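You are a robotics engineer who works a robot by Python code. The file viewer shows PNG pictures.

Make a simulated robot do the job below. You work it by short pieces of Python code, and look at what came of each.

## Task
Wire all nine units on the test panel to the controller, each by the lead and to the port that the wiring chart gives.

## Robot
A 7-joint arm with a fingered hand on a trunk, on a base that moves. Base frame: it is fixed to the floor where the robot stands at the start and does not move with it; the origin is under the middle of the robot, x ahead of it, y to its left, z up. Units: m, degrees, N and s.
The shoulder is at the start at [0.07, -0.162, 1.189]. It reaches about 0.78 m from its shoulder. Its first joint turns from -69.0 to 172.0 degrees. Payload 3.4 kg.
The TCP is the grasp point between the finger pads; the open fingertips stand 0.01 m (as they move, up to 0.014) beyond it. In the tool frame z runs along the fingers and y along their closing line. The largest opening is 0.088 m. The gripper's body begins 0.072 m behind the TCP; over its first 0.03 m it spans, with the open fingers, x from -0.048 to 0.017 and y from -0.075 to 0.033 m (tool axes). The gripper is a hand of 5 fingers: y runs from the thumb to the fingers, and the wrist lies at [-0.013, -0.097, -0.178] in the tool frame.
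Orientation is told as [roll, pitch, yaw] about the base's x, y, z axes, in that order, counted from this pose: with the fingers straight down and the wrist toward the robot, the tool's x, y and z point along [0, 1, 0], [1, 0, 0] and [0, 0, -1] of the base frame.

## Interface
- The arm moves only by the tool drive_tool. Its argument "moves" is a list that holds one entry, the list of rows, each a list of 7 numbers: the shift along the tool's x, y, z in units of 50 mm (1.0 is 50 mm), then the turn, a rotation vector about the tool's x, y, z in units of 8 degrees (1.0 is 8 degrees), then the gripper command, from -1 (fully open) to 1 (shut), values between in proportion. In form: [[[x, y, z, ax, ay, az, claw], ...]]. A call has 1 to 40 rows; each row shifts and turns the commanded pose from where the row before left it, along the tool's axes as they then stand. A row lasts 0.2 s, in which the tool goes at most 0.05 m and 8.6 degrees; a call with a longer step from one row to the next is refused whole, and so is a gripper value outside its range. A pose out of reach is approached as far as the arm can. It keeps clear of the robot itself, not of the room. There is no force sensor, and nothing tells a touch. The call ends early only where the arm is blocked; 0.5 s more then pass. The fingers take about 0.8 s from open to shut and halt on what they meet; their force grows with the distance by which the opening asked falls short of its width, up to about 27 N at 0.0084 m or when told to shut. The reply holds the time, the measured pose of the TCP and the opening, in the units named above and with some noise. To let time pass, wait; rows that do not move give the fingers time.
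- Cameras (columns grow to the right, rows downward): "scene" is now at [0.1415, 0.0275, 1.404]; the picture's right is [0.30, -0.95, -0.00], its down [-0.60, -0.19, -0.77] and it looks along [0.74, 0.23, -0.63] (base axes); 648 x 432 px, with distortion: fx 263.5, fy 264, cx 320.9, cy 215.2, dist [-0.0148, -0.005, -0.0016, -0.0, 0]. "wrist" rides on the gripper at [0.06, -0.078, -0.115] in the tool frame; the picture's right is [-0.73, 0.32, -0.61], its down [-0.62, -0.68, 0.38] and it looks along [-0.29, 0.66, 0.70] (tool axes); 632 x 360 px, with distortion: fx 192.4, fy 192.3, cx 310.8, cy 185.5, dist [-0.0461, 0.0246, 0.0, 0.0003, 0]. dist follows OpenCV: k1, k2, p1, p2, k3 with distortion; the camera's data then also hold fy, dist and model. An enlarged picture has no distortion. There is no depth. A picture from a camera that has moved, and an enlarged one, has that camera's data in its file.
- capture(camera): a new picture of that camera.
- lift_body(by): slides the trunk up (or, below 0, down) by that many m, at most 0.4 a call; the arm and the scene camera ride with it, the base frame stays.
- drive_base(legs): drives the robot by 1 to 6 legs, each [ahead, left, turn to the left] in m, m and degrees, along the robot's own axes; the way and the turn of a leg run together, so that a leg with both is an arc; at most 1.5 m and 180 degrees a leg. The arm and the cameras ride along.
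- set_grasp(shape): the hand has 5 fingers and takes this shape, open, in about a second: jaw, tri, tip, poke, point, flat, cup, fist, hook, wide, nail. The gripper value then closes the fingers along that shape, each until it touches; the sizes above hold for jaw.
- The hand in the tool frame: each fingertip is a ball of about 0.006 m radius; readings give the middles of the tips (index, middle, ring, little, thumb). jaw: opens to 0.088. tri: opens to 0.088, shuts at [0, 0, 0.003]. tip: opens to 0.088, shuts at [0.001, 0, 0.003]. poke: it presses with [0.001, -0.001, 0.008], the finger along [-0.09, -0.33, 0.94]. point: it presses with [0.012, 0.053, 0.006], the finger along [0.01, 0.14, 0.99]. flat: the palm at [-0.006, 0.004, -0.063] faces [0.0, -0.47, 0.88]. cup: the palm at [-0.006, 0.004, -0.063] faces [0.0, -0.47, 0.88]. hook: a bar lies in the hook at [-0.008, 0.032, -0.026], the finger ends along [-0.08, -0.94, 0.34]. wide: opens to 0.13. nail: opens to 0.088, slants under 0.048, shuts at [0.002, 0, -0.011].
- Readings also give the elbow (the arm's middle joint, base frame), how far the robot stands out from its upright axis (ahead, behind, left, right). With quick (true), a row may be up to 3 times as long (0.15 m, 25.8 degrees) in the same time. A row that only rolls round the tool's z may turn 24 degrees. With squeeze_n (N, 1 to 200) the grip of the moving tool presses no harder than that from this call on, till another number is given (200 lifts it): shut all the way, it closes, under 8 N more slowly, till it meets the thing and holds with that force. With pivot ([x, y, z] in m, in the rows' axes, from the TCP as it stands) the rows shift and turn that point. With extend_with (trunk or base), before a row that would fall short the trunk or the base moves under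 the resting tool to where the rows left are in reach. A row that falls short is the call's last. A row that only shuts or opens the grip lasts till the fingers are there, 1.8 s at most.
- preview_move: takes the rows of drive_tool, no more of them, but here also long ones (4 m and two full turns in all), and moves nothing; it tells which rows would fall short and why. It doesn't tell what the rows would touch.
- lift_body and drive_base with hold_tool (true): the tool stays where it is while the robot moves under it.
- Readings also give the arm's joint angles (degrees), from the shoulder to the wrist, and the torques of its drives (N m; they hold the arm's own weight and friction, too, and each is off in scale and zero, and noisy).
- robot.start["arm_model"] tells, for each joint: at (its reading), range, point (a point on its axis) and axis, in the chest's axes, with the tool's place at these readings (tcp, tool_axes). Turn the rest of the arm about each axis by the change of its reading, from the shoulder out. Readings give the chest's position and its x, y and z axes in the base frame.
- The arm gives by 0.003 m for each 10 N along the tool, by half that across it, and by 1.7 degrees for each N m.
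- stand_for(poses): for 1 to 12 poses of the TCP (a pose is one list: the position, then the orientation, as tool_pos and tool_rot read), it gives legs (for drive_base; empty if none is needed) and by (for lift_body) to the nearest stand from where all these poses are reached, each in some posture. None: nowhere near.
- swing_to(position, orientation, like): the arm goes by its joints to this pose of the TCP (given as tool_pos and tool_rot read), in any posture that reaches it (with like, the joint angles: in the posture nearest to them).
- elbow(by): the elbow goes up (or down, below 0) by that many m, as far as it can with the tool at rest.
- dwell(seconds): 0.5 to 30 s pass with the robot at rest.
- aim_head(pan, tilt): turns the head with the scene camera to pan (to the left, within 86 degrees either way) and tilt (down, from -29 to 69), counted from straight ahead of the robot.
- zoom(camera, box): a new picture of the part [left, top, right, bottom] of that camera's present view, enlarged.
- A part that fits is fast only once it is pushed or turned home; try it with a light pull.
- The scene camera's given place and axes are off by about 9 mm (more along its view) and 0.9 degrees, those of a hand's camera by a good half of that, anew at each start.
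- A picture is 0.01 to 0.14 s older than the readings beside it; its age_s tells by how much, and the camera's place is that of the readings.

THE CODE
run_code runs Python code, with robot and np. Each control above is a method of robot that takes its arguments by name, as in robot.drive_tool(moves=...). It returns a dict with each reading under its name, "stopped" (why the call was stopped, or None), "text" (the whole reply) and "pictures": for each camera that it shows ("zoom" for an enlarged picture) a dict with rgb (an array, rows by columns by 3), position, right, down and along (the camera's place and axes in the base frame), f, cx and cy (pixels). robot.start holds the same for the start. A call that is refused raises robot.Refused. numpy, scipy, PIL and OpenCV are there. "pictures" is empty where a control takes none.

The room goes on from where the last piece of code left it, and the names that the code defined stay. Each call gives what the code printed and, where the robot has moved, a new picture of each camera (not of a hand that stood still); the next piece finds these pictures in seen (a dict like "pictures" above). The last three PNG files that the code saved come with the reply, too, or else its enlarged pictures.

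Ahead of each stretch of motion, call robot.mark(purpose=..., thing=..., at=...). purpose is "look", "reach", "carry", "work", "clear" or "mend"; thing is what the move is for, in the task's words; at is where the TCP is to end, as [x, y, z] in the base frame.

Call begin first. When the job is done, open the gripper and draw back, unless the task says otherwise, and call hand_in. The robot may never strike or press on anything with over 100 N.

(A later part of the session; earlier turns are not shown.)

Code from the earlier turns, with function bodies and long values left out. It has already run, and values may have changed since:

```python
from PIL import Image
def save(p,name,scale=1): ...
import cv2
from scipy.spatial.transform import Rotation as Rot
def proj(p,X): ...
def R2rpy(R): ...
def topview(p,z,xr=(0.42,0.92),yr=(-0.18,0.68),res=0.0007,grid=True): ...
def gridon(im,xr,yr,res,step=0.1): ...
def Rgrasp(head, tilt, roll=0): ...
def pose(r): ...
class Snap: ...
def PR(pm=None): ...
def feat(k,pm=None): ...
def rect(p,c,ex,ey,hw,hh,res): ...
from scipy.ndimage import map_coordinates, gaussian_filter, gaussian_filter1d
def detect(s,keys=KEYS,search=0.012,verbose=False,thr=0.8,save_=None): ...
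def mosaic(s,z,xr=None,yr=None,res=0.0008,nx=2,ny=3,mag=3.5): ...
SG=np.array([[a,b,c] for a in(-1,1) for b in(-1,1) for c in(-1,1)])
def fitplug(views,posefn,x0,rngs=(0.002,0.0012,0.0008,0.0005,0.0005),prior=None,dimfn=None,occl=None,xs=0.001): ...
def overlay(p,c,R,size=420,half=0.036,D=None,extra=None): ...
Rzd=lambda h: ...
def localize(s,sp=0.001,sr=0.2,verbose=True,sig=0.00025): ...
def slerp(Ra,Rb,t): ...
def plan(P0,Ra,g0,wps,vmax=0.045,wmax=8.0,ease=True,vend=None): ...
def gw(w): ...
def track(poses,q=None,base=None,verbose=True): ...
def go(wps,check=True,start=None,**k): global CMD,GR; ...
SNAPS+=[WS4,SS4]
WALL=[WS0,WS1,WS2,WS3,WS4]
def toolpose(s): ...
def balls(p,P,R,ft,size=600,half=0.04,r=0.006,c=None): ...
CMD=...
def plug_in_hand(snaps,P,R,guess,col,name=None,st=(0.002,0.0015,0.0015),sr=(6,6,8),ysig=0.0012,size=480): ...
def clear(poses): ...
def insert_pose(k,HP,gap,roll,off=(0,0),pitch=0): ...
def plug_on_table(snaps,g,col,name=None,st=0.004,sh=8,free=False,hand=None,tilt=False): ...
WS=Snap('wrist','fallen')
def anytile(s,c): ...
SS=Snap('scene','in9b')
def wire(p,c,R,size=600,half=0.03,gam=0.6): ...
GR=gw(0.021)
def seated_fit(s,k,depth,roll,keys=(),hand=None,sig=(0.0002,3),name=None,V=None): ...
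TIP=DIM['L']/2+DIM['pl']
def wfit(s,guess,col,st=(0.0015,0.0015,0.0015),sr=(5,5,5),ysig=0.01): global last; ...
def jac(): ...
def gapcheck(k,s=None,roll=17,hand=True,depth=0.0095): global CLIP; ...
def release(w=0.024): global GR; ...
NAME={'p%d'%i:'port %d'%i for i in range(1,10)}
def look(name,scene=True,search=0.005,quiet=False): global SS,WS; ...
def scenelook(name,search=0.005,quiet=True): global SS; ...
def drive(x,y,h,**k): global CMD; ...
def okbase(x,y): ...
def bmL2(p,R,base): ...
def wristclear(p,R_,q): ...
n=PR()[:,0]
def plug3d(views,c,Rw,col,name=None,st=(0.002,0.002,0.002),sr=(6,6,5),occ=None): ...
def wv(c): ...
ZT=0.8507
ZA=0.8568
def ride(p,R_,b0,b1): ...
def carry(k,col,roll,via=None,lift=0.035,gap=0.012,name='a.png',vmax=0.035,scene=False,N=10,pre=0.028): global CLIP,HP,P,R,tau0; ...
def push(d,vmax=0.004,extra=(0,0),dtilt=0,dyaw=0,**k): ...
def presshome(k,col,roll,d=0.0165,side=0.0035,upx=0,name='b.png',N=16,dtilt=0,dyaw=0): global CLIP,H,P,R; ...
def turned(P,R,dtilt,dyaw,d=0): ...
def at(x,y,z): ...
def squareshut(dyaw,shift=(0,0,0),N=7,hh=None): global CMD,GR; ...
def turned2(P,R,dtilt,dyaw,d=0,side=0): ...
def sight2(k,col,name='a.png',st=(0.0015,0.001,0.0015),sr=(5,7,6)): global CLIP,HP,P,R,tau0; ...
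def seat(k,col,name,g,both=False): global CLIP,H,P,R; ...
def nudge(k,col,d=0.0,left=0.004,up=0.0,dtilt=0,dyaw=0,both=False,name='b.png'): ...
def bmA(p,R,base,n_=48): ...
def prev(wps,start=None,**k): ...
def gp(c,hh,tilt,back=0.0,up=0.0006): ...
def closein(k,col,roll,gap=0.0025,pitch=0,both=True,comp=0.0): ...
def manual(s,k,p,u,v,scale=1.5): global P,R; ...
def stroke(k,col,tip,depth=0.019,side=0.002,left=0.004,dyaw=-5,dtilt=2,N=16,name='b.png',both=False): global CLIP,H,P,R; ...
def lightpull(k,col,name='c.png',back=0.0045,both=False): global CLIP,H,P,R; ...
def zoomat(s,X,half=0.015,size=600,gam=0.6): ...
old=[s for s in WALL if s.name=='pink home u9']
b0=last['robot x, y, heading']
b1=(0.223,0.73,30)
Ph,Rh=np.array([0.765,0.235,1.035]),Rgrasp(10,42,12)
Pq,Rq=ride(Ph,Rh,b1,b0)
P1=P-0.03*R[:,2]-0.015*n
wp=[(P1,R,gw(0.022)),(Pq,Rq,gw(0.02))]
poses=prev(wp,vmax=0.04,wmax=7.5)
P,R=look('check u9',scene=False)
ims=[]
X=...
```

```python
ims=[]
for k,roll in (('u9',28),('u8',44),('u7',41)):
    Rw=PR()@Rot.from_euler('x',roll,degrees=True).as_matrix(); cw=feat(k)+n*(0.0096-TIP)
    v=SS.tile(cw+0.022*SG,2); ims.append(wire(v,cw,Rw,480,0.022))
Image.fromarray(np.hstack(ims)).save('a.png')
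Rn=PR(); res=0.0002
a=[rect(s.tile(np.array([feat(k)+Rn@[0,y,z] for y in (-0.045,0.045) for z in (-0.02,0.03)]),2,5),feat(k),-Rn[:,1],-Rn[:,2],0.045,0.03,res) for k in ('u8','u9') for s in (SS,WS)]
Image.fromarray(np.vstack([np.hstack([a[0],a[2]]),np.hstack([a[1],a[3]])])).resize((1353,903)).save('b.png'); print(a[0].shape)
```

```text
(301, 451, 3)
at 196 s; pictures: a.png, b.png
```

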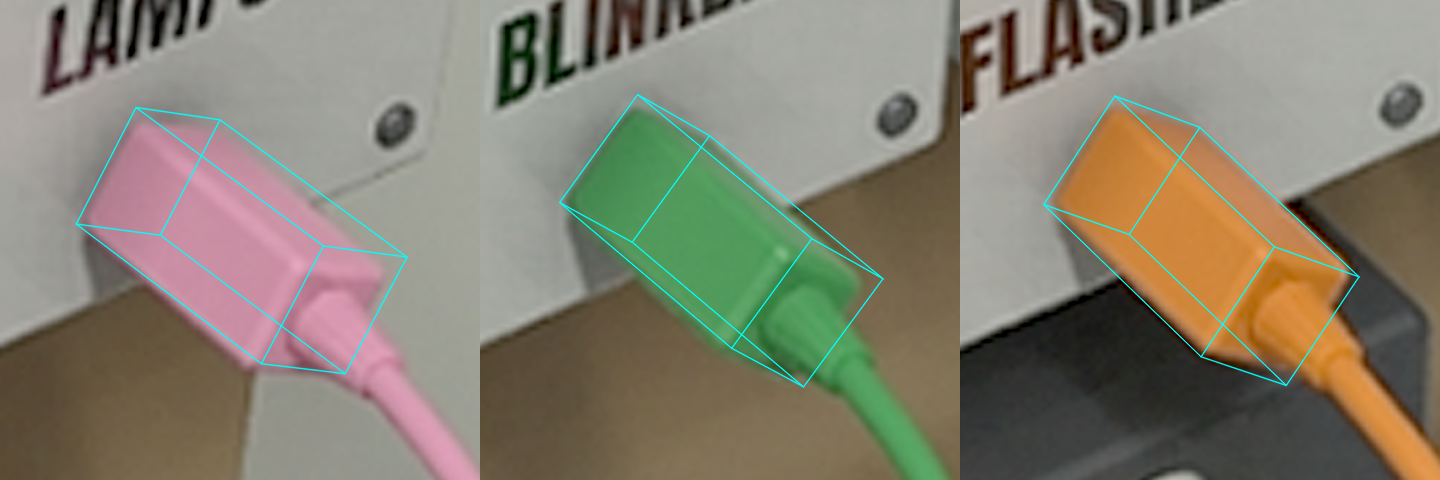

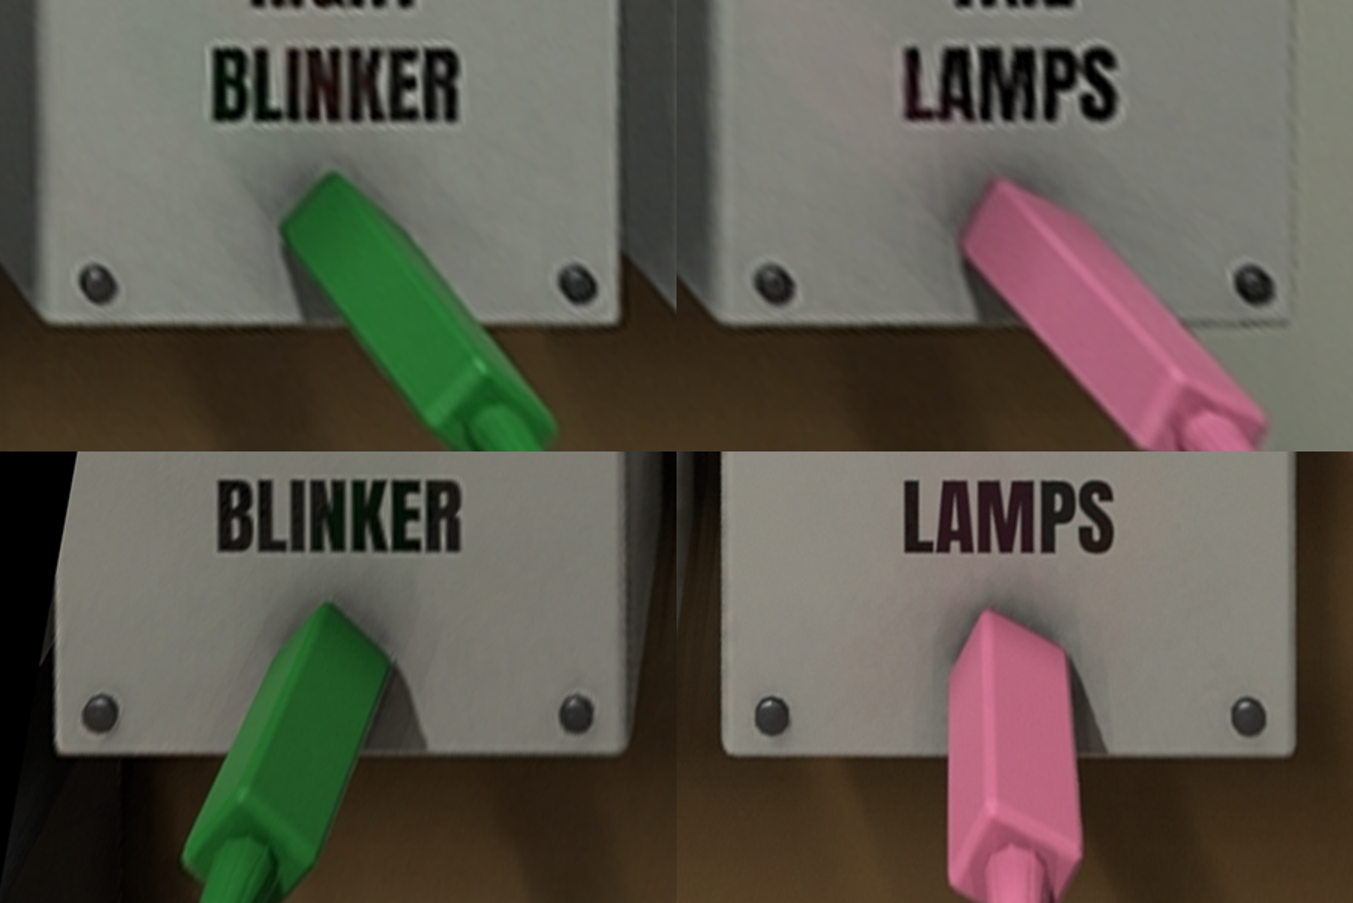

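```python
_feat=feat
def feat(k,pm=None):
    if k[0] in 'lr': return _feat('u'+k[1],pm)+PR(pm)@np.array([-0.0004,0.0319*(1 if k[0]=='l' else -1),-0.0074])
    return _feat(k,pm)
def screws(s,keys,search=0.006,verbose=False):
    Rn=PR(); res=0.0001
    for k in keys:
        X=feat(k)
        if not s.inview(X): continue
        try: p=s.tile(X+0.012*SG*[0.1,1,1],2,5)
        except AssertionError: continue
        hw=search+0.004; g=gaussian_filter(rect(p,X,-Rn[:,1],-Rn[:,2],hw,hw,res).astype(float).mean(2),2).astype(np.float32)
        m=36; yy,xx=np.mgrid[-m:m+1,-m:m+1]; T=gaussian_filter((np.hypot(xx,yy)*res>0.0024).astype(np.float32),3)
        M=cv2.matchTemplate(g,T,cv2.TM_CCOEFF_NORMED); j,i=np.unravel_index(M.argmax(),M.shape)
        Y=X-((i+m)*res-hw)*Rn[:,1]-((j+m)*res-hw)*Rn[:,2]
        if verbose: print(k,round(float(M.max()),2),np.round((Y-X)@Rn*1e3,2))
        if M.max()>0.85: s.obs[k]=s.norm(Y)
o_=dict(SS.obs); screws(SS,['l7','r7','l8','r8','l9','r9'],verbose=True); SS.obs=o_
screws(WS,['l8','r8','l9','r9'],verbose=True); localize(WS,0.001,0.15); P,R=toolpose(WS)
ims=[]
for k,roll in (('u9',28),('u8',44)):
    X=feat(k)-0.012*n; V=[WS.tile(X+0.022*SG,2),SS.tile(X+0.022*SG,2)]
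    CLIP=True; (cw,Rw),D,x,V=seated_fit(WS,k,0.009,roll,(),None,sig=(0.001,8),V=V); CLIP=False
    ims.append(np.hstack([overlay(v,cw,Rw,450,0.025) for v in V]))
Image.fromarray(np.vstack(ims)).save('a.png')
```

```text
l7 0.93 [ 0.   0.2 -0.3]
r7 0.93 [ 0.   0.2 -0.3]
l8 0.91 [ 0.   0.3 -0.3]
r8 0.94 [ 0.   0.2 -0.2]
l9 0.93 [-0.   0.4 -0.3]
r9 0.93 [-0.   0.4 -0.3]
l8 0.91 [ 0.  -0.4  2.5]
r8 0.93 [-0.   0.1  2.4]
l9 0.93 [-0.   0.4  2.4]
r9 0.93 [0.  0.8 2.4]
loc wrist 4 rms mrad 0.21 dpos [-1.1 -0.5 -0.5] drot [-0.02  0.11  0.03]
u9 depth,left,up [ 9.44  0.37 -0.47] roll,pitch,yaw [27.1  1.4 -4. ] {} [(97, 122), (106, 121)]
u8 depth,left,up [9.23 1.08 0.82] roll,pitch,yaw [41.8 -5.4  2.1] {} [(57, 143), (73, 128)]
at 196 s; pictures: a.png
```

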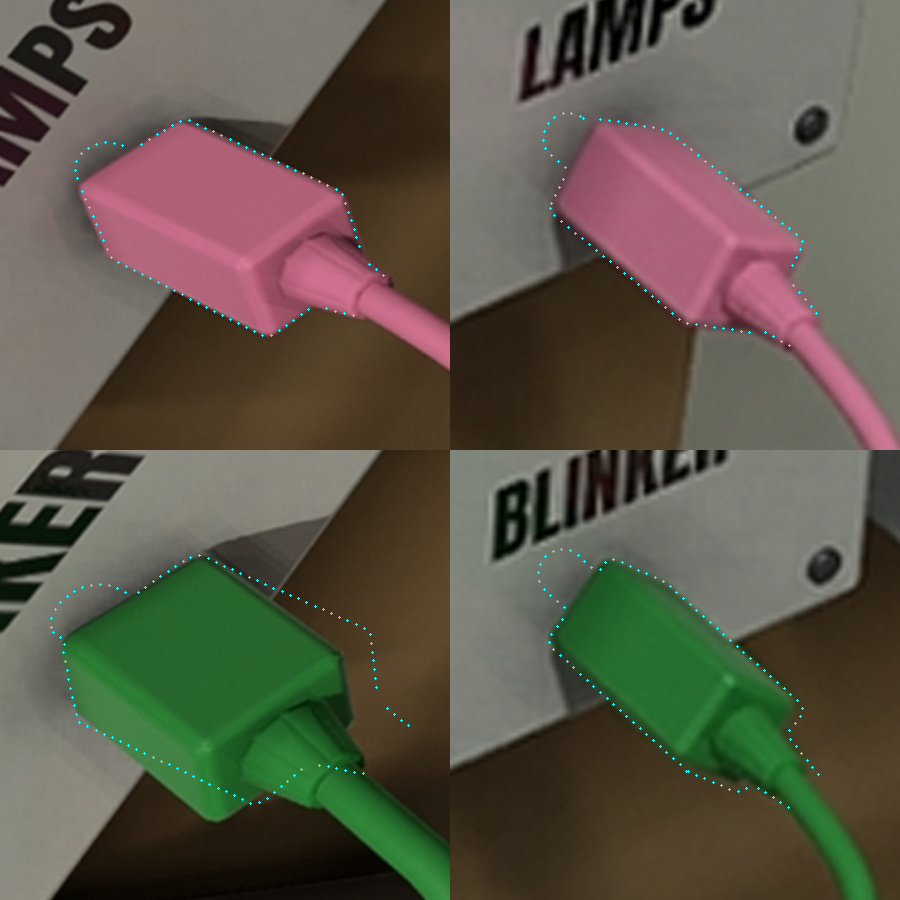

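```python
def seatfit_old(s,k,roll,y0=0,p0=0,sig=(0.0002,8)):
    Rn=PR(); v=anytile(s,feat(k)-0.015*n)
    if v is None: return None
    global CLIP; CLIP=True
    def pf(x):
        Rw=Rn@Rot.from_euler('xyz',x[3:6]*20).as_matrix(); return feat(k)+Rn@[0,x[1],x[2]]+Rw[:,0]*(x[0]-TIP),Rw
    best=None
    for y0,p0 in ((0,0),(-5,-3),(5,0)):
        x0=np.r_[0.0095,0,0,np.radians([roll,p0,y0])/20]
        x,q=fitplug([v],pf,x0,rngs=(0.0012,0.0008,0.0005,0.0004),prior=lambda x:np.r_[x[1:3]/sig[0]*3,(x[0]-0.0095)/0.0001])
        if best is None or q[0][0]>best[1][0][0]: best=(x,q)
    CLIP=False; x,q=best
    return np.round(x[0]*1e3,1),np.round(np.degrees(x[3:]*20),1),q
sc=[s for s in SNAPS if s.cam=='scene']
print([s.name for s in sc[-24:]])
for k,roll in (('p6',7),('p7',20),('p8',7),('p9',25),('u7',41),('u8',44),('u9',28)):
    for s in sc[-24:]:
        if s.name in ('green above','green rode','green1 above','green pre u8','pink2 turned','pink2 above','after u9'):
            try: print(k,s.name,seatfit_old(s,k,roll))
            except Exception as e: print(k,s.name,'-')
```

```text
['pink above', 'pink pre p6', 'green above', 'green rode', 'after p8', 'green1 above', 'green1 down', 'green pre u8', 'u8 miss', 'green pre u8', 'green home u8', 'green home u8', 'green pull u8', 'pink2 down', 'pink2 turned', 'pink2 laid', 'pink2 above', 'pink pre u9', 'pink pre u9', 'pink pre u9', 'pink home u9', 'pink home u9', 'pink home u9', 'after u9']
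p6 green above (np.float64(9.4), array([14.7,  0.3, -0.8]), [(115, 126)])
p6 green rode (np.float64(9.5), array([ 6.5, -0. , -0.4]), [(114, 121)])
p6 green1 above (np.float64(9.5), array([ 6. ,  0. , -0.3]), [(78, 119)])
p6 green pre u8 (np.float64(9.5), array([ 6.7, -0.3,  0.6]), [(109, 122)])
p6 green pre u8 (np.float64(9.5), array([ 6.6, -0.3,  0.6]), [(112, 121)])
p6 pink2 turned (np.float64(9.5), array([-23.2,   6.7,  -2.6]), [(49, 116)])
p6 pink2 above (np.float64(9.5), array([ 6.4, -0.1,  0.4]), [(115, 122)])
p6 after u9 (np.float64(9.5), array([6.3, 0. , 0.4]), [(110, 121)])
p7 green above (np.float64(9.4), array([24. ,  1.2, -1.6]), [(124, 125)])
p7 green rode (np.float64(9.5), array([21.3,  0.8, -1.4]), [(115, 121)])
p7 green1 above (np.float64(9.5), array([20.7,  0.5, -1.4]), [(104, 121)])
p7 green pre u8 (np.float64(9.5), array([20.3,  0.6, -1.1]), [(113, 121)])
p7 green pre u8 (np.float64(9.5), array([20.2,  0.4, -1. ]), [(117, 121)])
p7 pink2 turned (np.float64(9.4), array([-18.7, -26.6,  18.8]), [(44, 139)])
p7 pink2 above (np.float64(9.5), array([21.2,  0.5, -0.9]), [(116, 121)])
p7 after u9 (np.float64(9.5), array([20.5,  0.2, -0.7]), [(113, 120)])
p8 green above (np.float64(9.6), array([35.6,  6. , -5. ]), [(56, 125)])
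p8 green rode (np.float64(9.5), array([28.5, -8.2,  7.4]), [(27, 132)])
p8 green1 above (np.float64(9.5), array([ 7.3, -0. , -2.5]), [(117, 121)])
p8 green pre u8 (np.float64(9.4), array([ 6.7,  0. , -0.8]), [(120, 122)])
p8 green pre u8 (np.float64(9.5), array([ 6.7, -0.2, -0.6]), [(120, 121)])
p8 pink2 turned (np.float64(9.5), array([ 15.2, -16.7,   0.4]), [(24, 138)])
p8 pink2 above (np.float64(9.4), array([ 6.9,  0.4, -0.7]), [(120, 121)])
p8 after u9 (np.float64(9.5), array([ 6.9, -0.1, -0.4]), [(119, 121)])
p9 green above (np.float64(9.4), array([25.7,  0.8, -1.1]), [(125, 129)])
p9 green rode (np.float64(9.6), array([31.2,  3.9, -1.5]), [(76, 118)])
p9 green1 above (np.float64(9.5), array([25.3, -0. , -0.3]), [(120, 121)])
p9 green pre u8 (np.float64(9.5), array([25.6, -0. , -0.4]), [(119, 121)])
p9 green pre u8 (np.float64(9.5), array([25.3,  0. , -0.3]), [(120, 121)])
p9 pink2 turned (np.float64(9.5), array([ 5.7, -7.8,  2.1]), [(36, 132)])
p9 pink2 above (np.float64(9.5), array([25.6,  0. , -0.3]), [(120, 122)])
p9 after u9 (np.float64(9.5), array([25.6,  0.1, -0.3]), [(119, 122)])
u7 green above (np.float64(9.6), array([39.6,  1.3, -2. ]), [(117, 128)])
u7 green rode (np.float64(9.5), array([41.,  1., -1.]), [(117, 120)])
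u7 green1 above (np.float64(9.5), array([40.7,  2.1, -0.1]), [(116, 119)])
u7 green pre u8 (np.float64(9.5), array([40.6,  2.2, -0.3]), [(116, 119)])
u7 green pre u8 (np.float64(9.5), array([40.7,  1.9, -0.2]), [(118, 119)])
u7 pink2 turned (np.float64(9.5), array([40.7,  1.9, -0.2]), [(113, 119)])
u7 pink2 above (np.float64(9.5), array([40.8,  1.8, -0.2]), [(115, 119)])
u7 after u9 (np.float64(9.5), array([40.8,  1.7, -0.3]), [(116, 119)])
u8 green above (np.float64(9.5), array([ 43.7, -12.2,  14.5]), [(12, 140)])
u8 green rode (np.float64(9.5), array([ 46.1, -24.1,  10.1]), [(12, 133)])
u8 green1 above (np.float64(9.5), array([ 47.5, -22.8,  10.8]), [(12, 134)])
u8 green pre u8 (np.float64(9.5), array([ 24.8, -21.7,  22.2]), [(38, 140)])
u8 green pre u8 (np.float64(9.5), array([24.3, -2.5,  0.5]), [(55, 124)])
u8 pink2 turned (np.float64(9.4), array([45.6,  3.1, -5.1]), [(110, 118)])
u8 pink2 above (np.float64(9.4), array([46. ,  3.1, -5. ]), [(109, 118)])
u8 after u9 (np.float64(9.4), array([44.7,  1.8, -4.5]), [(108, 119)])
u9 green above (np.float64(9.5), array([18.8, -7.8, 28. ]), [(18, 146)])
u9 green rode (np.float64(9.5), array([ 37., -18.,  14.]), [(17, 136)])
u9 green1 above (np.float64(9.5), array([ 20. , -22. ,  12.3]), [(13, 141)])
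u9 green pre u8 (np.float64(9.5), array([28.5,  1.9, -1.7]), [(44, 122)])
u9 green pre u8 (np.float64(9.5), array([23.4,  2.2, 20.4]), [(50, 134)])
u9 pink2 turned (np.float64(9.5), array([  3.4, -15.7,  14.8]), [(13, 142)])
u9 pink2 above (np.float64(9.5), array([ -0.7, -15.7,  15.3]), [(15, 145)])
u9 after u9 (np.float64(9.4), array([32.2,  0.1, -4.9]), [(103, 122)])
at 196 s; pictures: none, as the robot has not moved
```

```python
robot.mark(purpose='reach',thing='white lead, first plug',at=[0.785,0.218,0.861])
drive(0.223,0.73,30)
P,R=look('stand5',search=0.01)
Image.fromarray(mosaic(SS,ZA,(0.52,0.90),(0.05,0.55),0.0005,mag=5)).save('a.png')
cwl=np.array([0.788,0.217,ZA])
save(WS.tile(cwl+0.05*SG*[1,1,0.1],2,6),'b.png',1.6)
```

```text
{'t': 198.2, 'tool_pos': [0.7649, 0.2338, 1.0351], 'tool_rot': [42.0, 12.0, -79.9], 'width': 0.019, 'stopped': None, 'joint angles': [-38.4, 44.2, 65.7, 89.5, 39.6, -60.9, 87.9]}
base [0.2225, 0.7306, 30.2]
loc wrist 6 rms mrad 0.17 dpos [0.1 0.2 0.4] drot [-0.01  0.04  0.05]
loc scene 11 rms mrad 0.05 dpos [ 0.4 -0.2 -0.1] drot [-0.02 -0.01 -0.01]
tool [0.7638 0.2331 1.0364] [ 41.87  11.97 -79.91] cmd-true [ 1.1  0.7 -1.3]
at 198 s; pictures: scene, wrist, a.png, b.png
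```

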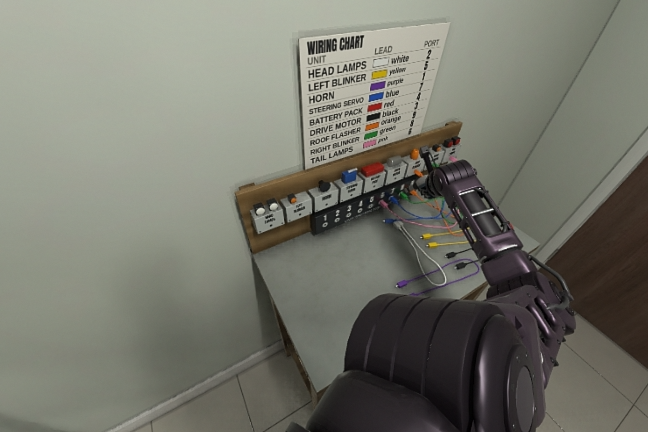

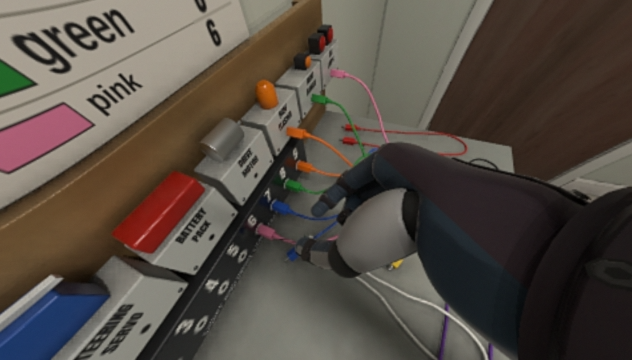

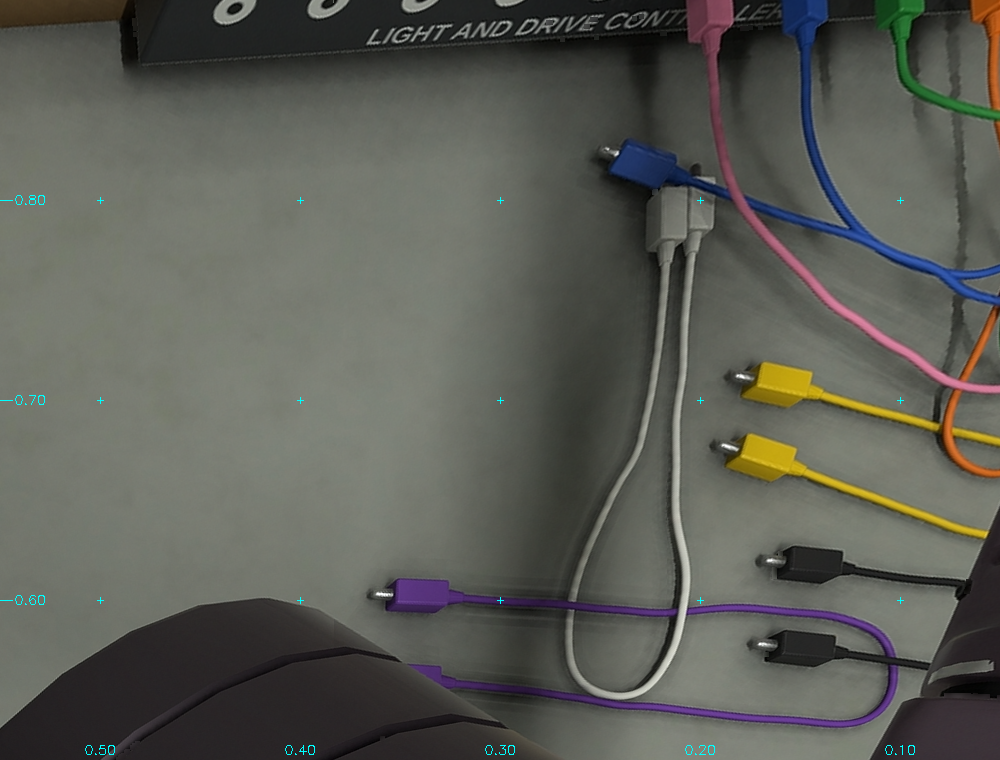

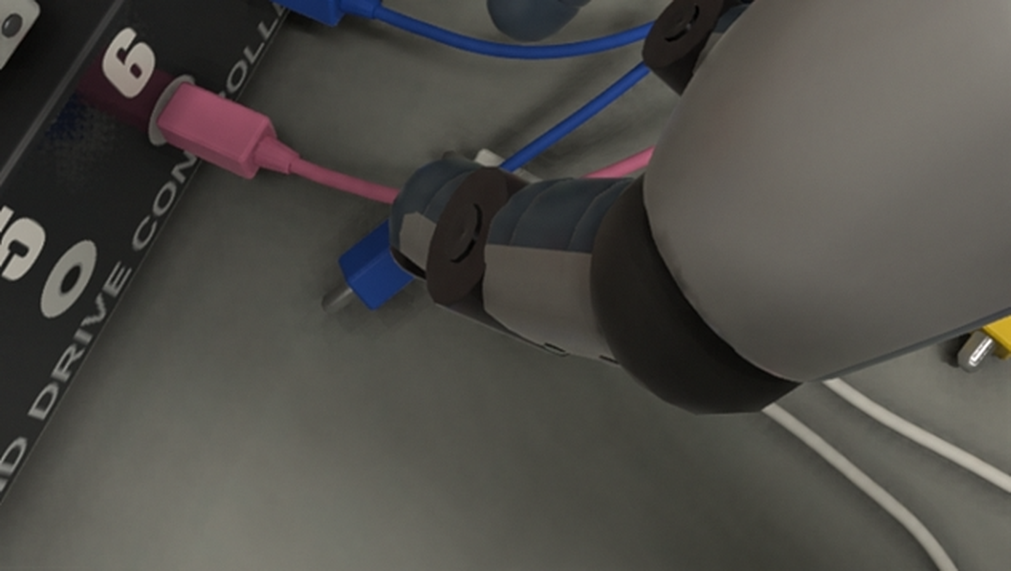

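```python
cl,hl=plug_on_table([SS],(0.788,0.217,0),'white','c.png',st=0.002,sh=3)
Pv=np.array([0.742,0.232,0.885]); Rg=Rgrasp(0,34)
wp=[(np.array([0.745,0.25,0.95]),slerp(R,Rg,0.55),gw(0.019)),(Pv,Rg,gw(0.019))]
poses=prev(wp,vmax=0.035,wmax=7); o=track(poses,verbose=False); print([round(x[0]) for x in o],np.round(o[-1][1]))
go(wp,start=(P,R),vmax=0.035,wmax=7)
P,R=look('white above'); ft=np.array(last['fingertips']); print(ft[0],ft[4])
p=WS.tile(np.array([0.78,0.21,ZA])+0.035*SG*[1,1,0.1],2,6); save(p,'b.png',1.7)
cl,hl=plug_on_table([WS],(cl[0],cl[1],hl),'white','a.png',st=0.002,sh=3,hand=(P,R,ft))
```

```text
plug [0.7904 0.217  0.8568] [ 0.   0.  -0.7] [(141, 157)]
6 every row is in reach

[23, 25, 26, 29, 31, 32] [-29.  38.  41.  77.   5. -49. 111.]
{'t': 200.5, 'tool_pos': [0.7432, 0.2319, 0.8853], 'tool_rot': [34.2, 0.1, -89.8], 'width': 0.0194, 'stopped': None, 'joint angles': [-24.2, 34.1, 46.6, 77.2, 3.7, -49.9, 101.3]}
   err mm [ 1.2 -0.1  0.3] deg [ 0.1 -0.2  0.2]
loc wrist 2 rms mrad 0.01 dpos [-0.5  0.5  1. ] drot [-0.   -0.06 -0.  ]
loc scene 11 rms mrad 0.03 dpos [ 0.1 -0.2  0. ] drot [-0.02 -0.02 -0.01]
tool [0.7422 0.2317 0.8856] [ 34.06   0.1  -89.9 ] cmd-true [-0.2  0.3 -0.6]
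[0.0004 0.0161 0.0035] [ 0.0002 -0.0155  0.002 ]
plug [0.7903 0.217  0.8568] [ 0.   0.  -1.7] [(100, 168)]
at 201 s; pictures: scene, wrist, c.png, b.png, a.png
```

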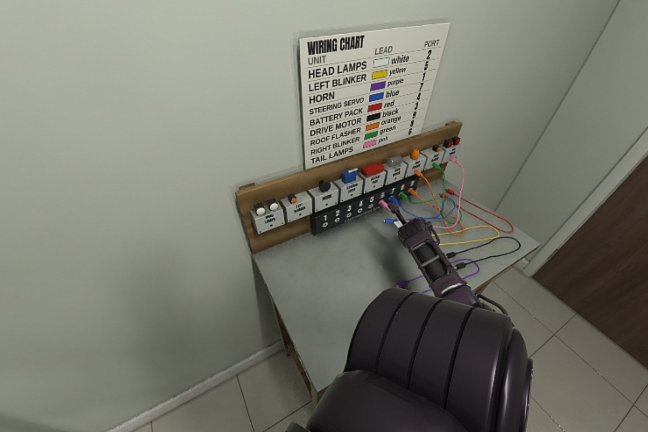

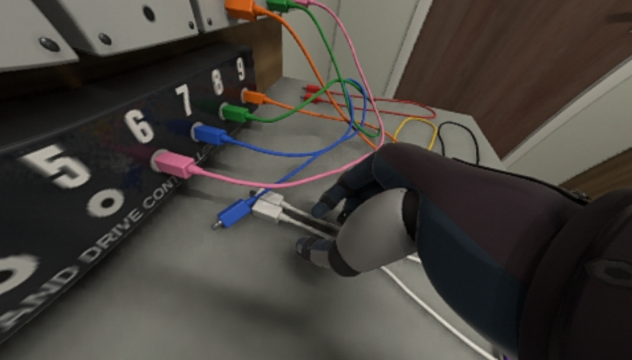

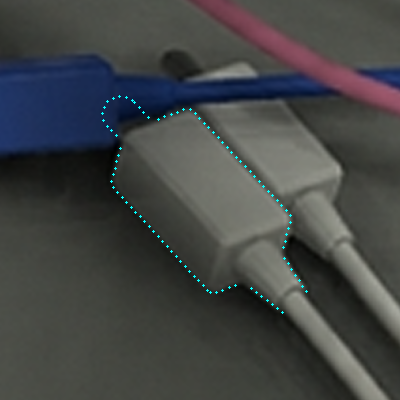

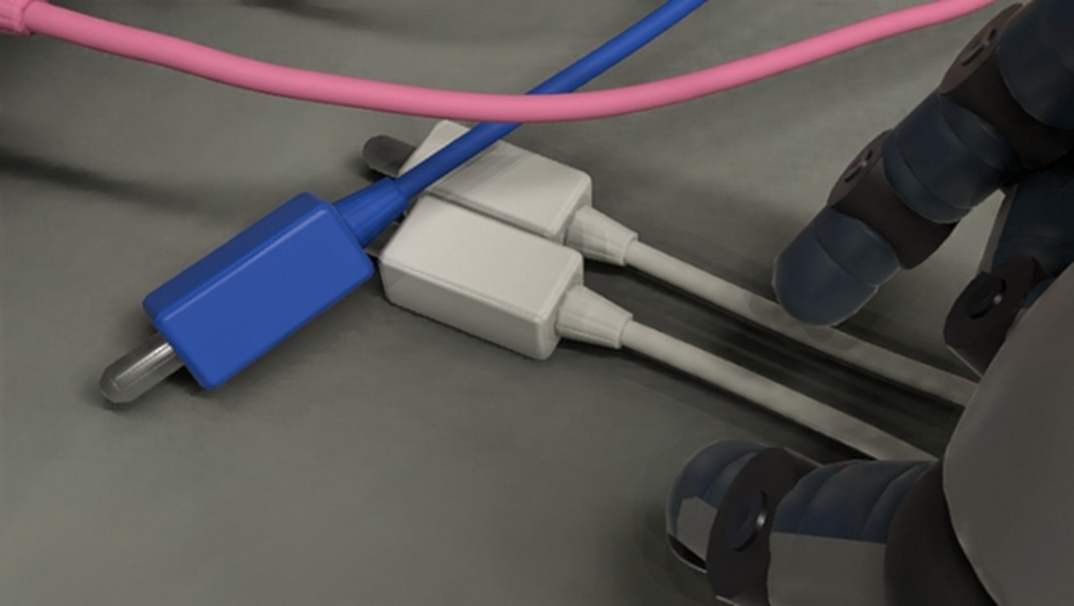

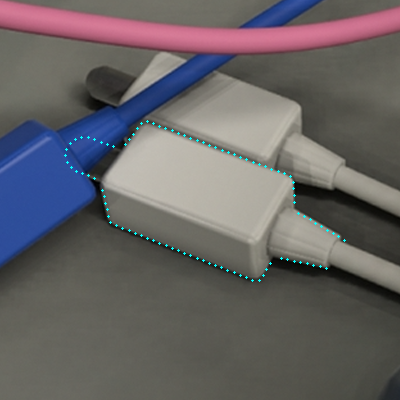

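```python
tv=topview(p,ZT+0.003,(0.72,0.83),(0.17,0.26),0.00015,False); Image.fromarray(gridon(tv,(0.72,0.83),(0.17,0.26),0.00015)).save('c.png')
g=cv2.cvtColor(tv,cv2.COLOR_RGB2GRAY).astype(float)
from scipy.signal import find_peaks
for x in (0.762,0.757,0.752):
    row=gaussian_filter(g[int((0.83-x)/0.00015)],5); pk,_=find_peaks(row,prominence=15); print(x,np.round(0.26-pk*0.00015,4))
```

```text
0.762 [0.233  0.2158 0.2035]
0.757 [0.2291 0.216  0.204 ]
0.752 [0.226  0.217  0.204  0.1997]
at 201 s; pictures: c.png
```

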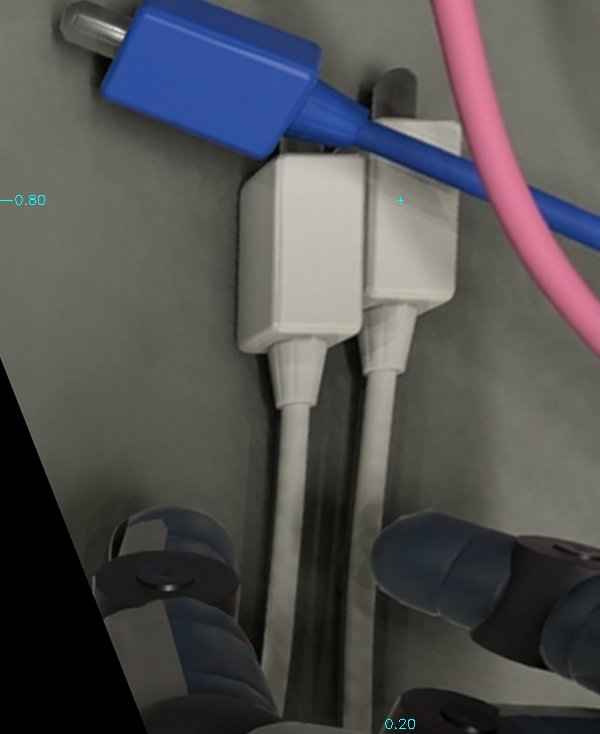

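```python
fi=np.array([0.0005,0.019,0.003])
def ati(x,y,z,Rg): return np.array([x,y,ZA+z])-Rg@fi
Ra=Rgrasp(-3,31); Rb=Rgrasp(-3,35)
c=cl.copy(); h=-1.5; Iend=c+Rzd(h)@np.array([-0.003,-0.0145,0])
w=gw(0.025)
wp=[(ati(0.755,0.2117,0.012,Ra),Ra,w),(ati(0.757,0.2115,0.0005,Ra),Ra,w),(ati(0.765,0.1945,0.0003,Ra),Ra,w),(ati(0.777,0.1965,0.0005,Rb),Rb,w),(ati(Iend[0],Iend[1],0.0005,Rb),Rb,w)]
rows,poses=plan(P,R,GR,wp,vmax=0.008,wmax=5); clear(poses); print(np.round([(p_+R_@fi-[0,0,ZA])*1e3 for p_,R_ in poses],1))
robot.mark(purpose='reach',thing='white lead, first plug',at=list(map(float,wp[-1][0])))
go(wp,start=(P,R),vmax=0.008,wmax=5)
P,R=look('white down',scene=False); ft=np.array(last['fingertips']); print(ft[0],ft[4])
c,h=plug_on_table([WS],(c[0],c[1],h),'white','a.png',hand=(P,R,ft))
print([np.round(Rzd(h).T@(P+R@f-c)*1e3,1) for f in ft[[0,4]]], 'hand-plug heading',R2rpy(R)[2]+90-h)
Image.fromarray(balls(WS.tile(P+0.03*SG,2),P,R,ft)).save('b.png')
```

```text
clear of panel 74.5 mm (part 5, row 10), of table 1.5 mm
[[747.4 212.4  24. ]
 [752.2 212.   18.4]
 [755.1 211.7  11.6]
 [756.1 211.6   4.1]
 [758.6 208.1   0.4]
 [760.8 200.8   0.3]
 [764.8 194.5   0.3]
 [772.4 195.5   0.4]
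 [779.8 197.6   0.5]
 [784.6 200.6   0.5]
 [786.9 202.6   0.5]]
{'t': 203.2, 'tool_pos': [0.7852, 0.2209, 0.8598], 'tool_rot': [35.1, 0.0, -92.9], 'width': 0.0256, 'stopped': None, 'joint angles': [-11.2, 38.9, 40.4, 58.1, -2.4, -42.9, 105.2]}
   err mm [-0.6 -0.8  0.3] deg [-0.01 -0.1   0.1 ]
loc wrist 1 rms mrad 0.00 dpos [0.2 0.8 0. ] drot [ 0.03 -0.01  0.04]
tool [0.7844 0.2209 0.8607] [ 35.09   0.08 -92.87] cmd-true [ 1.4  0.7 -1.2]
[0.0018 0.0179 0.0028] [ 0.0002 -0.0175  0.0018]
plug [0.792  0.2171 0.8568] [ 0.   0.  -8.5] [(116, 176)]
[array([ -3.2, -14.8,   2.6]), array([-8.6, 20.2,  2.6])] hand-plug heading 5.6739699498409895
at 203 s; pictures: scene, wrist, a.png, b.png
```

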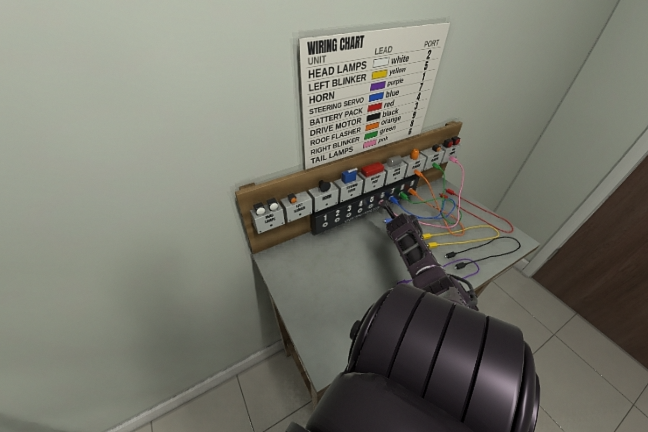

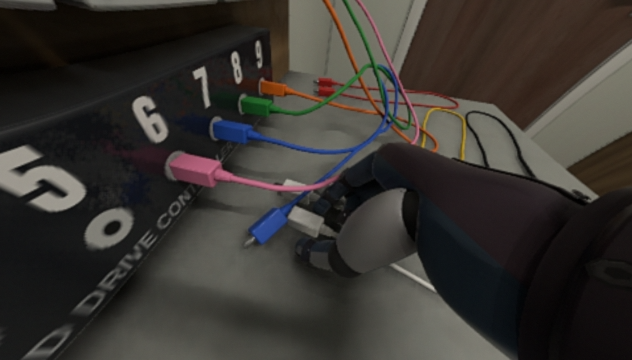

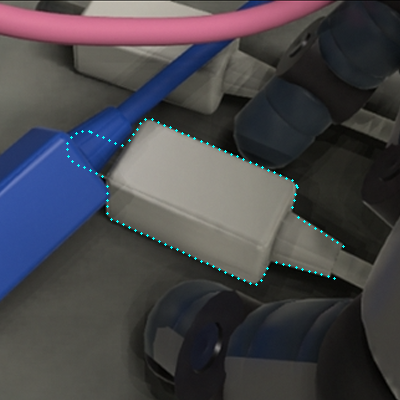

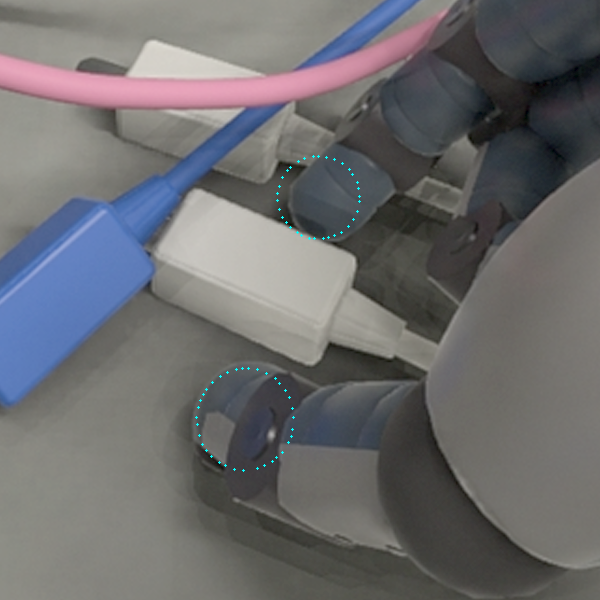

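```python
squareshut(-7,(0.0022,-0.002,-0.0016),N=9)
P,R=look('white shut',scene=False); ft=np.array(last['fingertips'])
HP=plug_in_hand([WS],P,R,(R.T@(c-P),R.T@Rzd(h)),'white','a.png'); print(P+R@HP[0])
```

```text
{'t': 204.3, 'tool_pos': [0.7882, 0.2192, 0.8612], 'tool_rot': [35.2, -0.2, -100.2], 'width': 0.0084, 'stopped': None, 'joint angles': [-5.9, 38.1, 40.9, 55.8, -10.1, -47.5, 111.1]}
[0.0001, 0.0111, 0.0043] [0.0008, -0.0122, 0.0026]
loc wrist 1 rms mrad 0.00 dpos [ 0.1 -0.1  0.1] drot [-0.01 -0.01 -0.  ]
tool [0.7865 0.2189 0.8613] [  35.31   -0.32 -100.1 ] cmd-true [ 1.2  0.7 -3.4]
in hand c [ 3.  -0.8  6.2] tip [20.7 -0.  20.3] roll,pitch,yaw vs nominal [ 1.   3.6 -2. ] [(63, 176)] | index,thumb in plug [ -3.  -12.   -0.1] [-4.4 11.3  1.2]
[0.7926 0.2186 0.858 ]
at 205 s; pictures: scene, wrist, a.png
```

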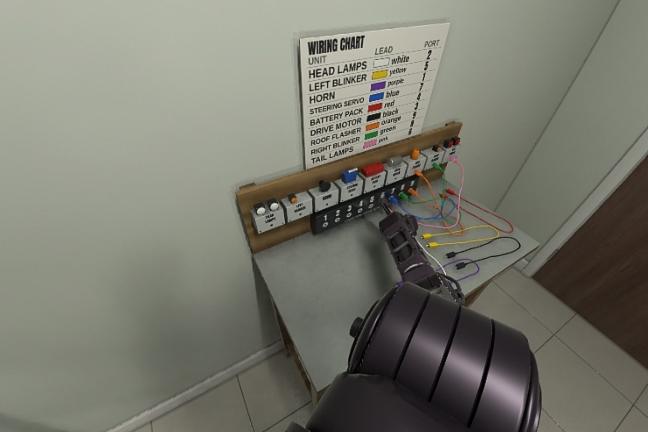

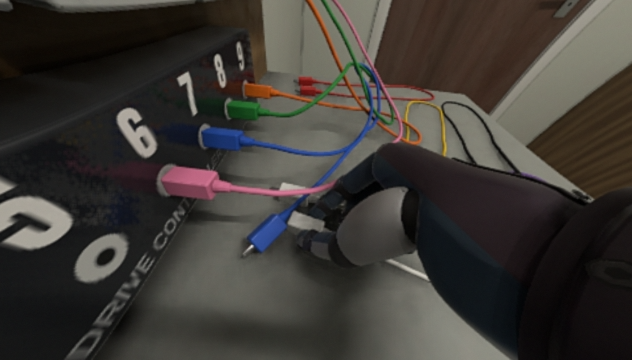

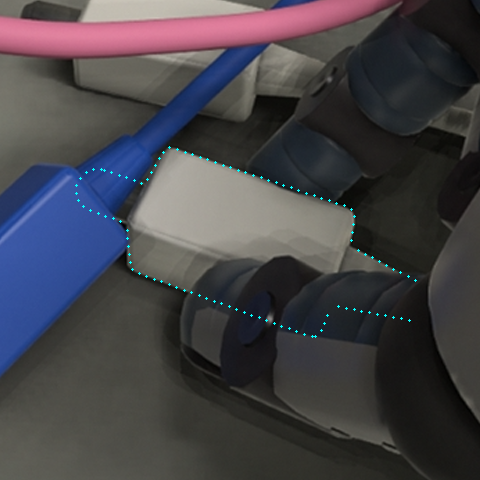

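```python
def carry2(k,col,roll,via,gap=0.006,vmax=0.03,N=13,pre=0.022,both=True,sr=(6,12,9)):
    Pi,Ri=insert_pose(k,HP,gap,roll)
    wp=via+[(Pi-pre*n+[0,0,0.003],slerp(via[-1][1],Ri,0.9),1),(Pi,Ri,1)]
    rows,poses=plan(P,R,1,wp,vmax=vmax,wmax=7.5); clear(poses); o=track(poses,verbose=False); print([round(x[0]) if x else None for x in o])
    robot.mark(purpose='carry',thing='%s lead to %s'%(col,NAME[k]),at=list(map(float,Pi)))
    go(wp,start=(P,R),vmax=vmax,wmax=7.5,squeeze_n=N)
    return sight2(k,col,st=(0.002,0.0015,0.002),sr=sr)
_look=look
def look(name,scene=True,search=0.005,quiet=False):
    global WS,SS
    WS=Snap('wrist',name); detect(WS,search=search); WALL.append(WS)
    if len(WS.obs)<4:
        y=pose(last)[0][1]; screws(WS,[s_+str(i) for i in range(1,10) for s_ in 'lr' if abs(feat(s_+str(i))[1]-y)<0.16],search=0.004)
    if len(WS.obs)>=1: localize(WS,0.0008,0.12,not quiet)
    else: print('wrist: no features')
    if len(WS.obs)>=3: SNAPS.append(WS)
    if scene: scenelook(name,search,quiet)
    P,R=toolpose(WS); print('tool',P,np.round(R2rpy(R),2),'cmd-true',np.round((CMD[0]-P)*1e3,1))
    return P,R
def feat(k,pm=None):
    if k[0] in 'lr': return _feat('u'+k[1],pm)+PR(pm)@np.array([-0.0004,0.0002+0.0319*(1 if k[0]=='l' else -1),-0.0077])
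    return _feat(k,pm)
tip=carry2('p2','white',22,[(P+[-0.014,0.003,0.005],R,1),(np.array([0.766,0.262,0.89]),Rgrasp(-4,38,6),1),(np.array([0.785,0.35,0.91]),Rgrasp(2,37,16),1)])
Image.fromarray(mosaic(SS,ZA,(0.52,0.90),(0.05,0.55),0.0005,mag=5)).save('b.png')
```

```text
clear of panel 39.2 mm (part 0, row 9), of table 8.0 mm
[31, 28, 27, 23, 20, 18, 18, 18, 20, 21]
{'t': 207.4, 'tool_pos': [0.8275, 0.4061, 0.9014], 'tool_rot': [38.8, 22.1, -84.4], 'width': 0.0044, 'stopped': None, 'joint angles': [-7.8, 31.7, 36.7, 86.6, 14.5, -65.3, 103.5]}
   err mm [ 2.4  1.7 -3.6] deg [ 0.06  0.59 -0.05]
[0.001, 0.0094, 0.004] [0.0005, -0.0125, 0.0024]
loc wrist 7 rms mrad 0.28 dpos [0.5 0.  0.7] drot [0.04 0.01 0.06]
loc scene 8 rms mrad 0.03 dpos [ 0.2 -0.2  0.1] drot [-0.02 -0.02 -0.01]
tool [0.8272 0.4047 0.9021] [ 38.86  22.05 -84.32] cmd-true [-2.  -0.2  2.8]
in hand c [ 2.2 -1.2  6.2] tip [20.3 -1.3 19.9] roll,pitch,yaw vs nominal [-0.5  2.1  0.3] [(84, 175)] | index,thumb in plug [ -2.4 -10.6   0.9] [-3.6 11.3  2.1]
tip rel p2 (in,left,up) mm [-4.63  1.26 -2.51] axis yaw 1.6, up 1.8 deg
in hand c [ 1.9 -0.7  7.1] tip [20.3 -1.1 20.2] roll,pitch,yaw vs nominal [0.8 0.5 1.1] [(88, 179), (73, 152)] | index,thumb in plug [ -2.7 -10.    2.1] [-3.6 12.   2.8]
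tip rel p2 (in,left,up) mm [-4.37  1.16 -2.86] axis yaw 1.7, up 3.5 deg
at 207 s; pictures: scene, wrist, a.png, b.png
```

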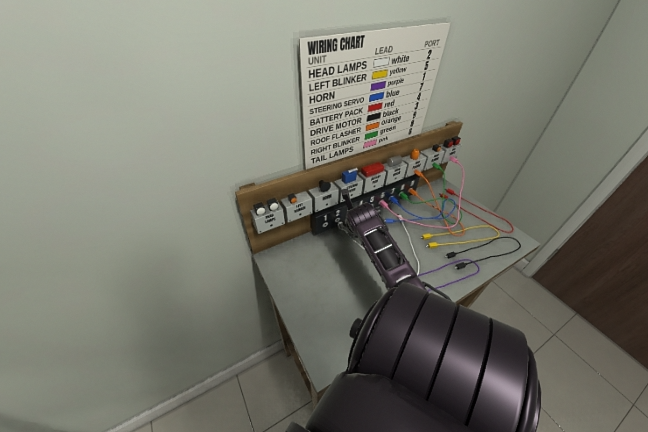

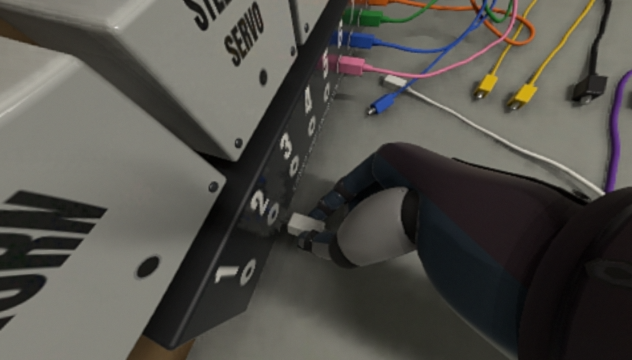

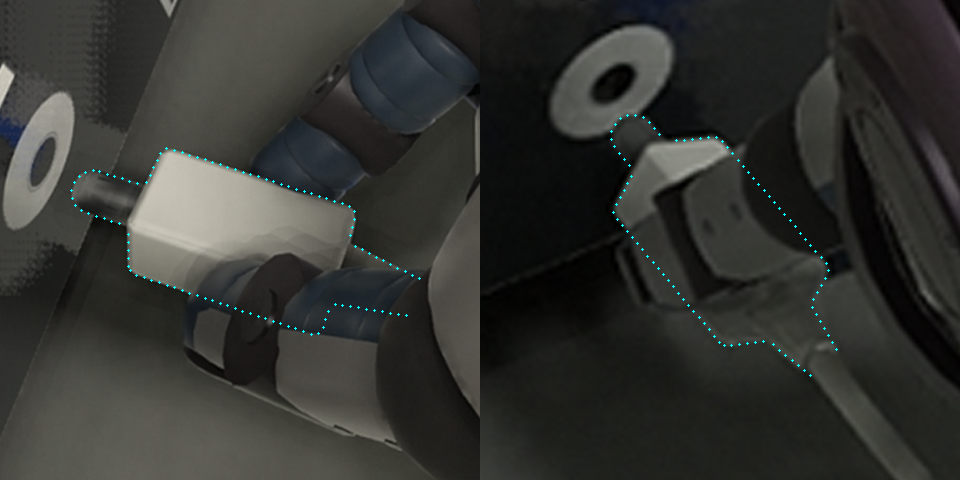

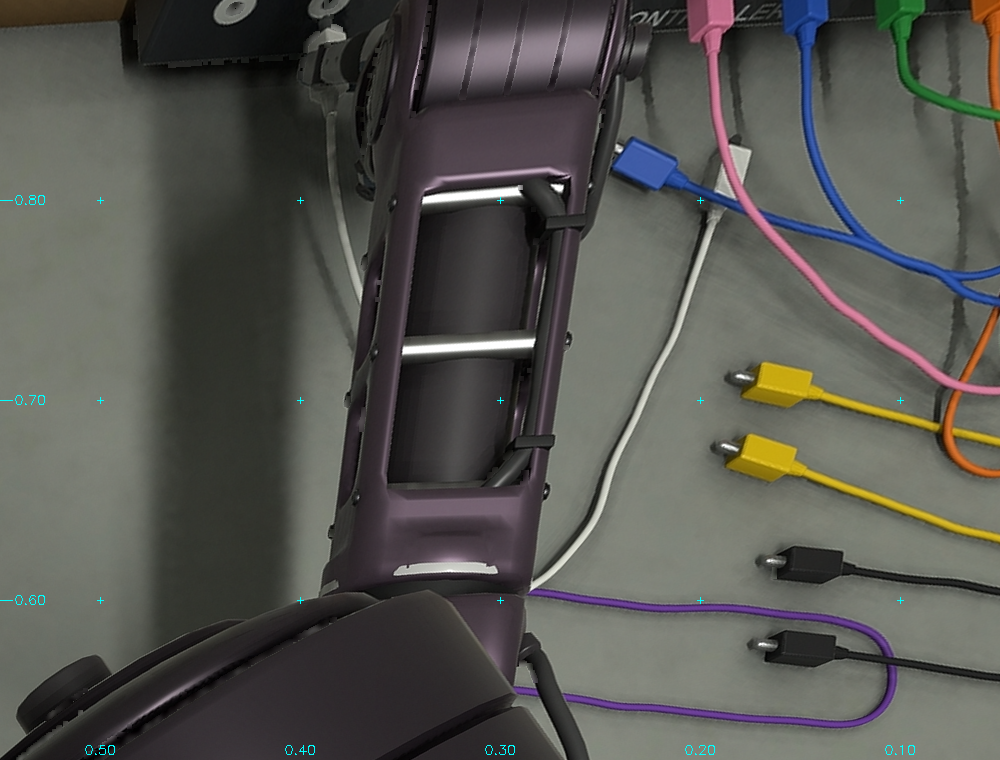

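```python
CMD=(P.copy(),R.copy())
tip,F=stroke('p2','white',tip,both=True)
```

```text
clear of panel 22.4 mm (part 0, row 0), of table 34.1 mm
{'t': 209.6, 'tool_pos': [0.8447, 0.4089, 0.9062], 'tool_rot': [38.7, 22.2, -90.1], 'width': 0.0046, 'stopped': None, 'joint angles': [-1.7, 31.3, 34.7, 83.8, 8.2, -68.7, 108.6]}
   err mm [-5.3 -3.  -1.1] deg [ 0.24  0.13 -0.33]
[-0.0007, 0.0092, 0.0047] [-0.001, -0.0089, 0.0017] force [12.2  3.7 -1.9]
loc wrist 5 rms mrad 0.23 dpos [-0.2  0.1 -0.8] drot [ 0.01 -0.01  0.03]
loc scene 7 rms mrad 0.04 dpos [ 0.4 -0.4 -0.2] drot [-0.01 -0.02 -0.02]
tool [0.844  0.4088 0.9073] [ 38.67  22.17 -90.1 ] cmd-true [6.  3.1 0. ]
in hand c [-2.4  1.9  6. ] tip [15.2  2.5 20.3] roll,pitch,yaw vs nominal [ 0.4  4.1 -1.8] [(58, 147)] | index,thumb in plug [ 0.7 -7.3  2.1] [-2.  10.7  4.1]
in hand c [-2.   1.5  5.4] tip [15.1  2.6 20.1] roll,pitch,yaw vs nominal [ 0.7  5.7 -2.7] [(58, 146), (25, 117)] | index,thumb in plug [ 0.9 -7.6  1.5] [-2.1 10.4  3.3]
tip rel p2 (in,left,up) mm [ 8.61 -0.64 -2.05] axis yaw -5.6, up -2.9 deg
tip rel p2 (in,left,up) mm [ 8.39 -0.4  -0.48] axis yaw -5.6, up -2.9 deg
at 210 s; pictures: scene, wrist, b.png
```

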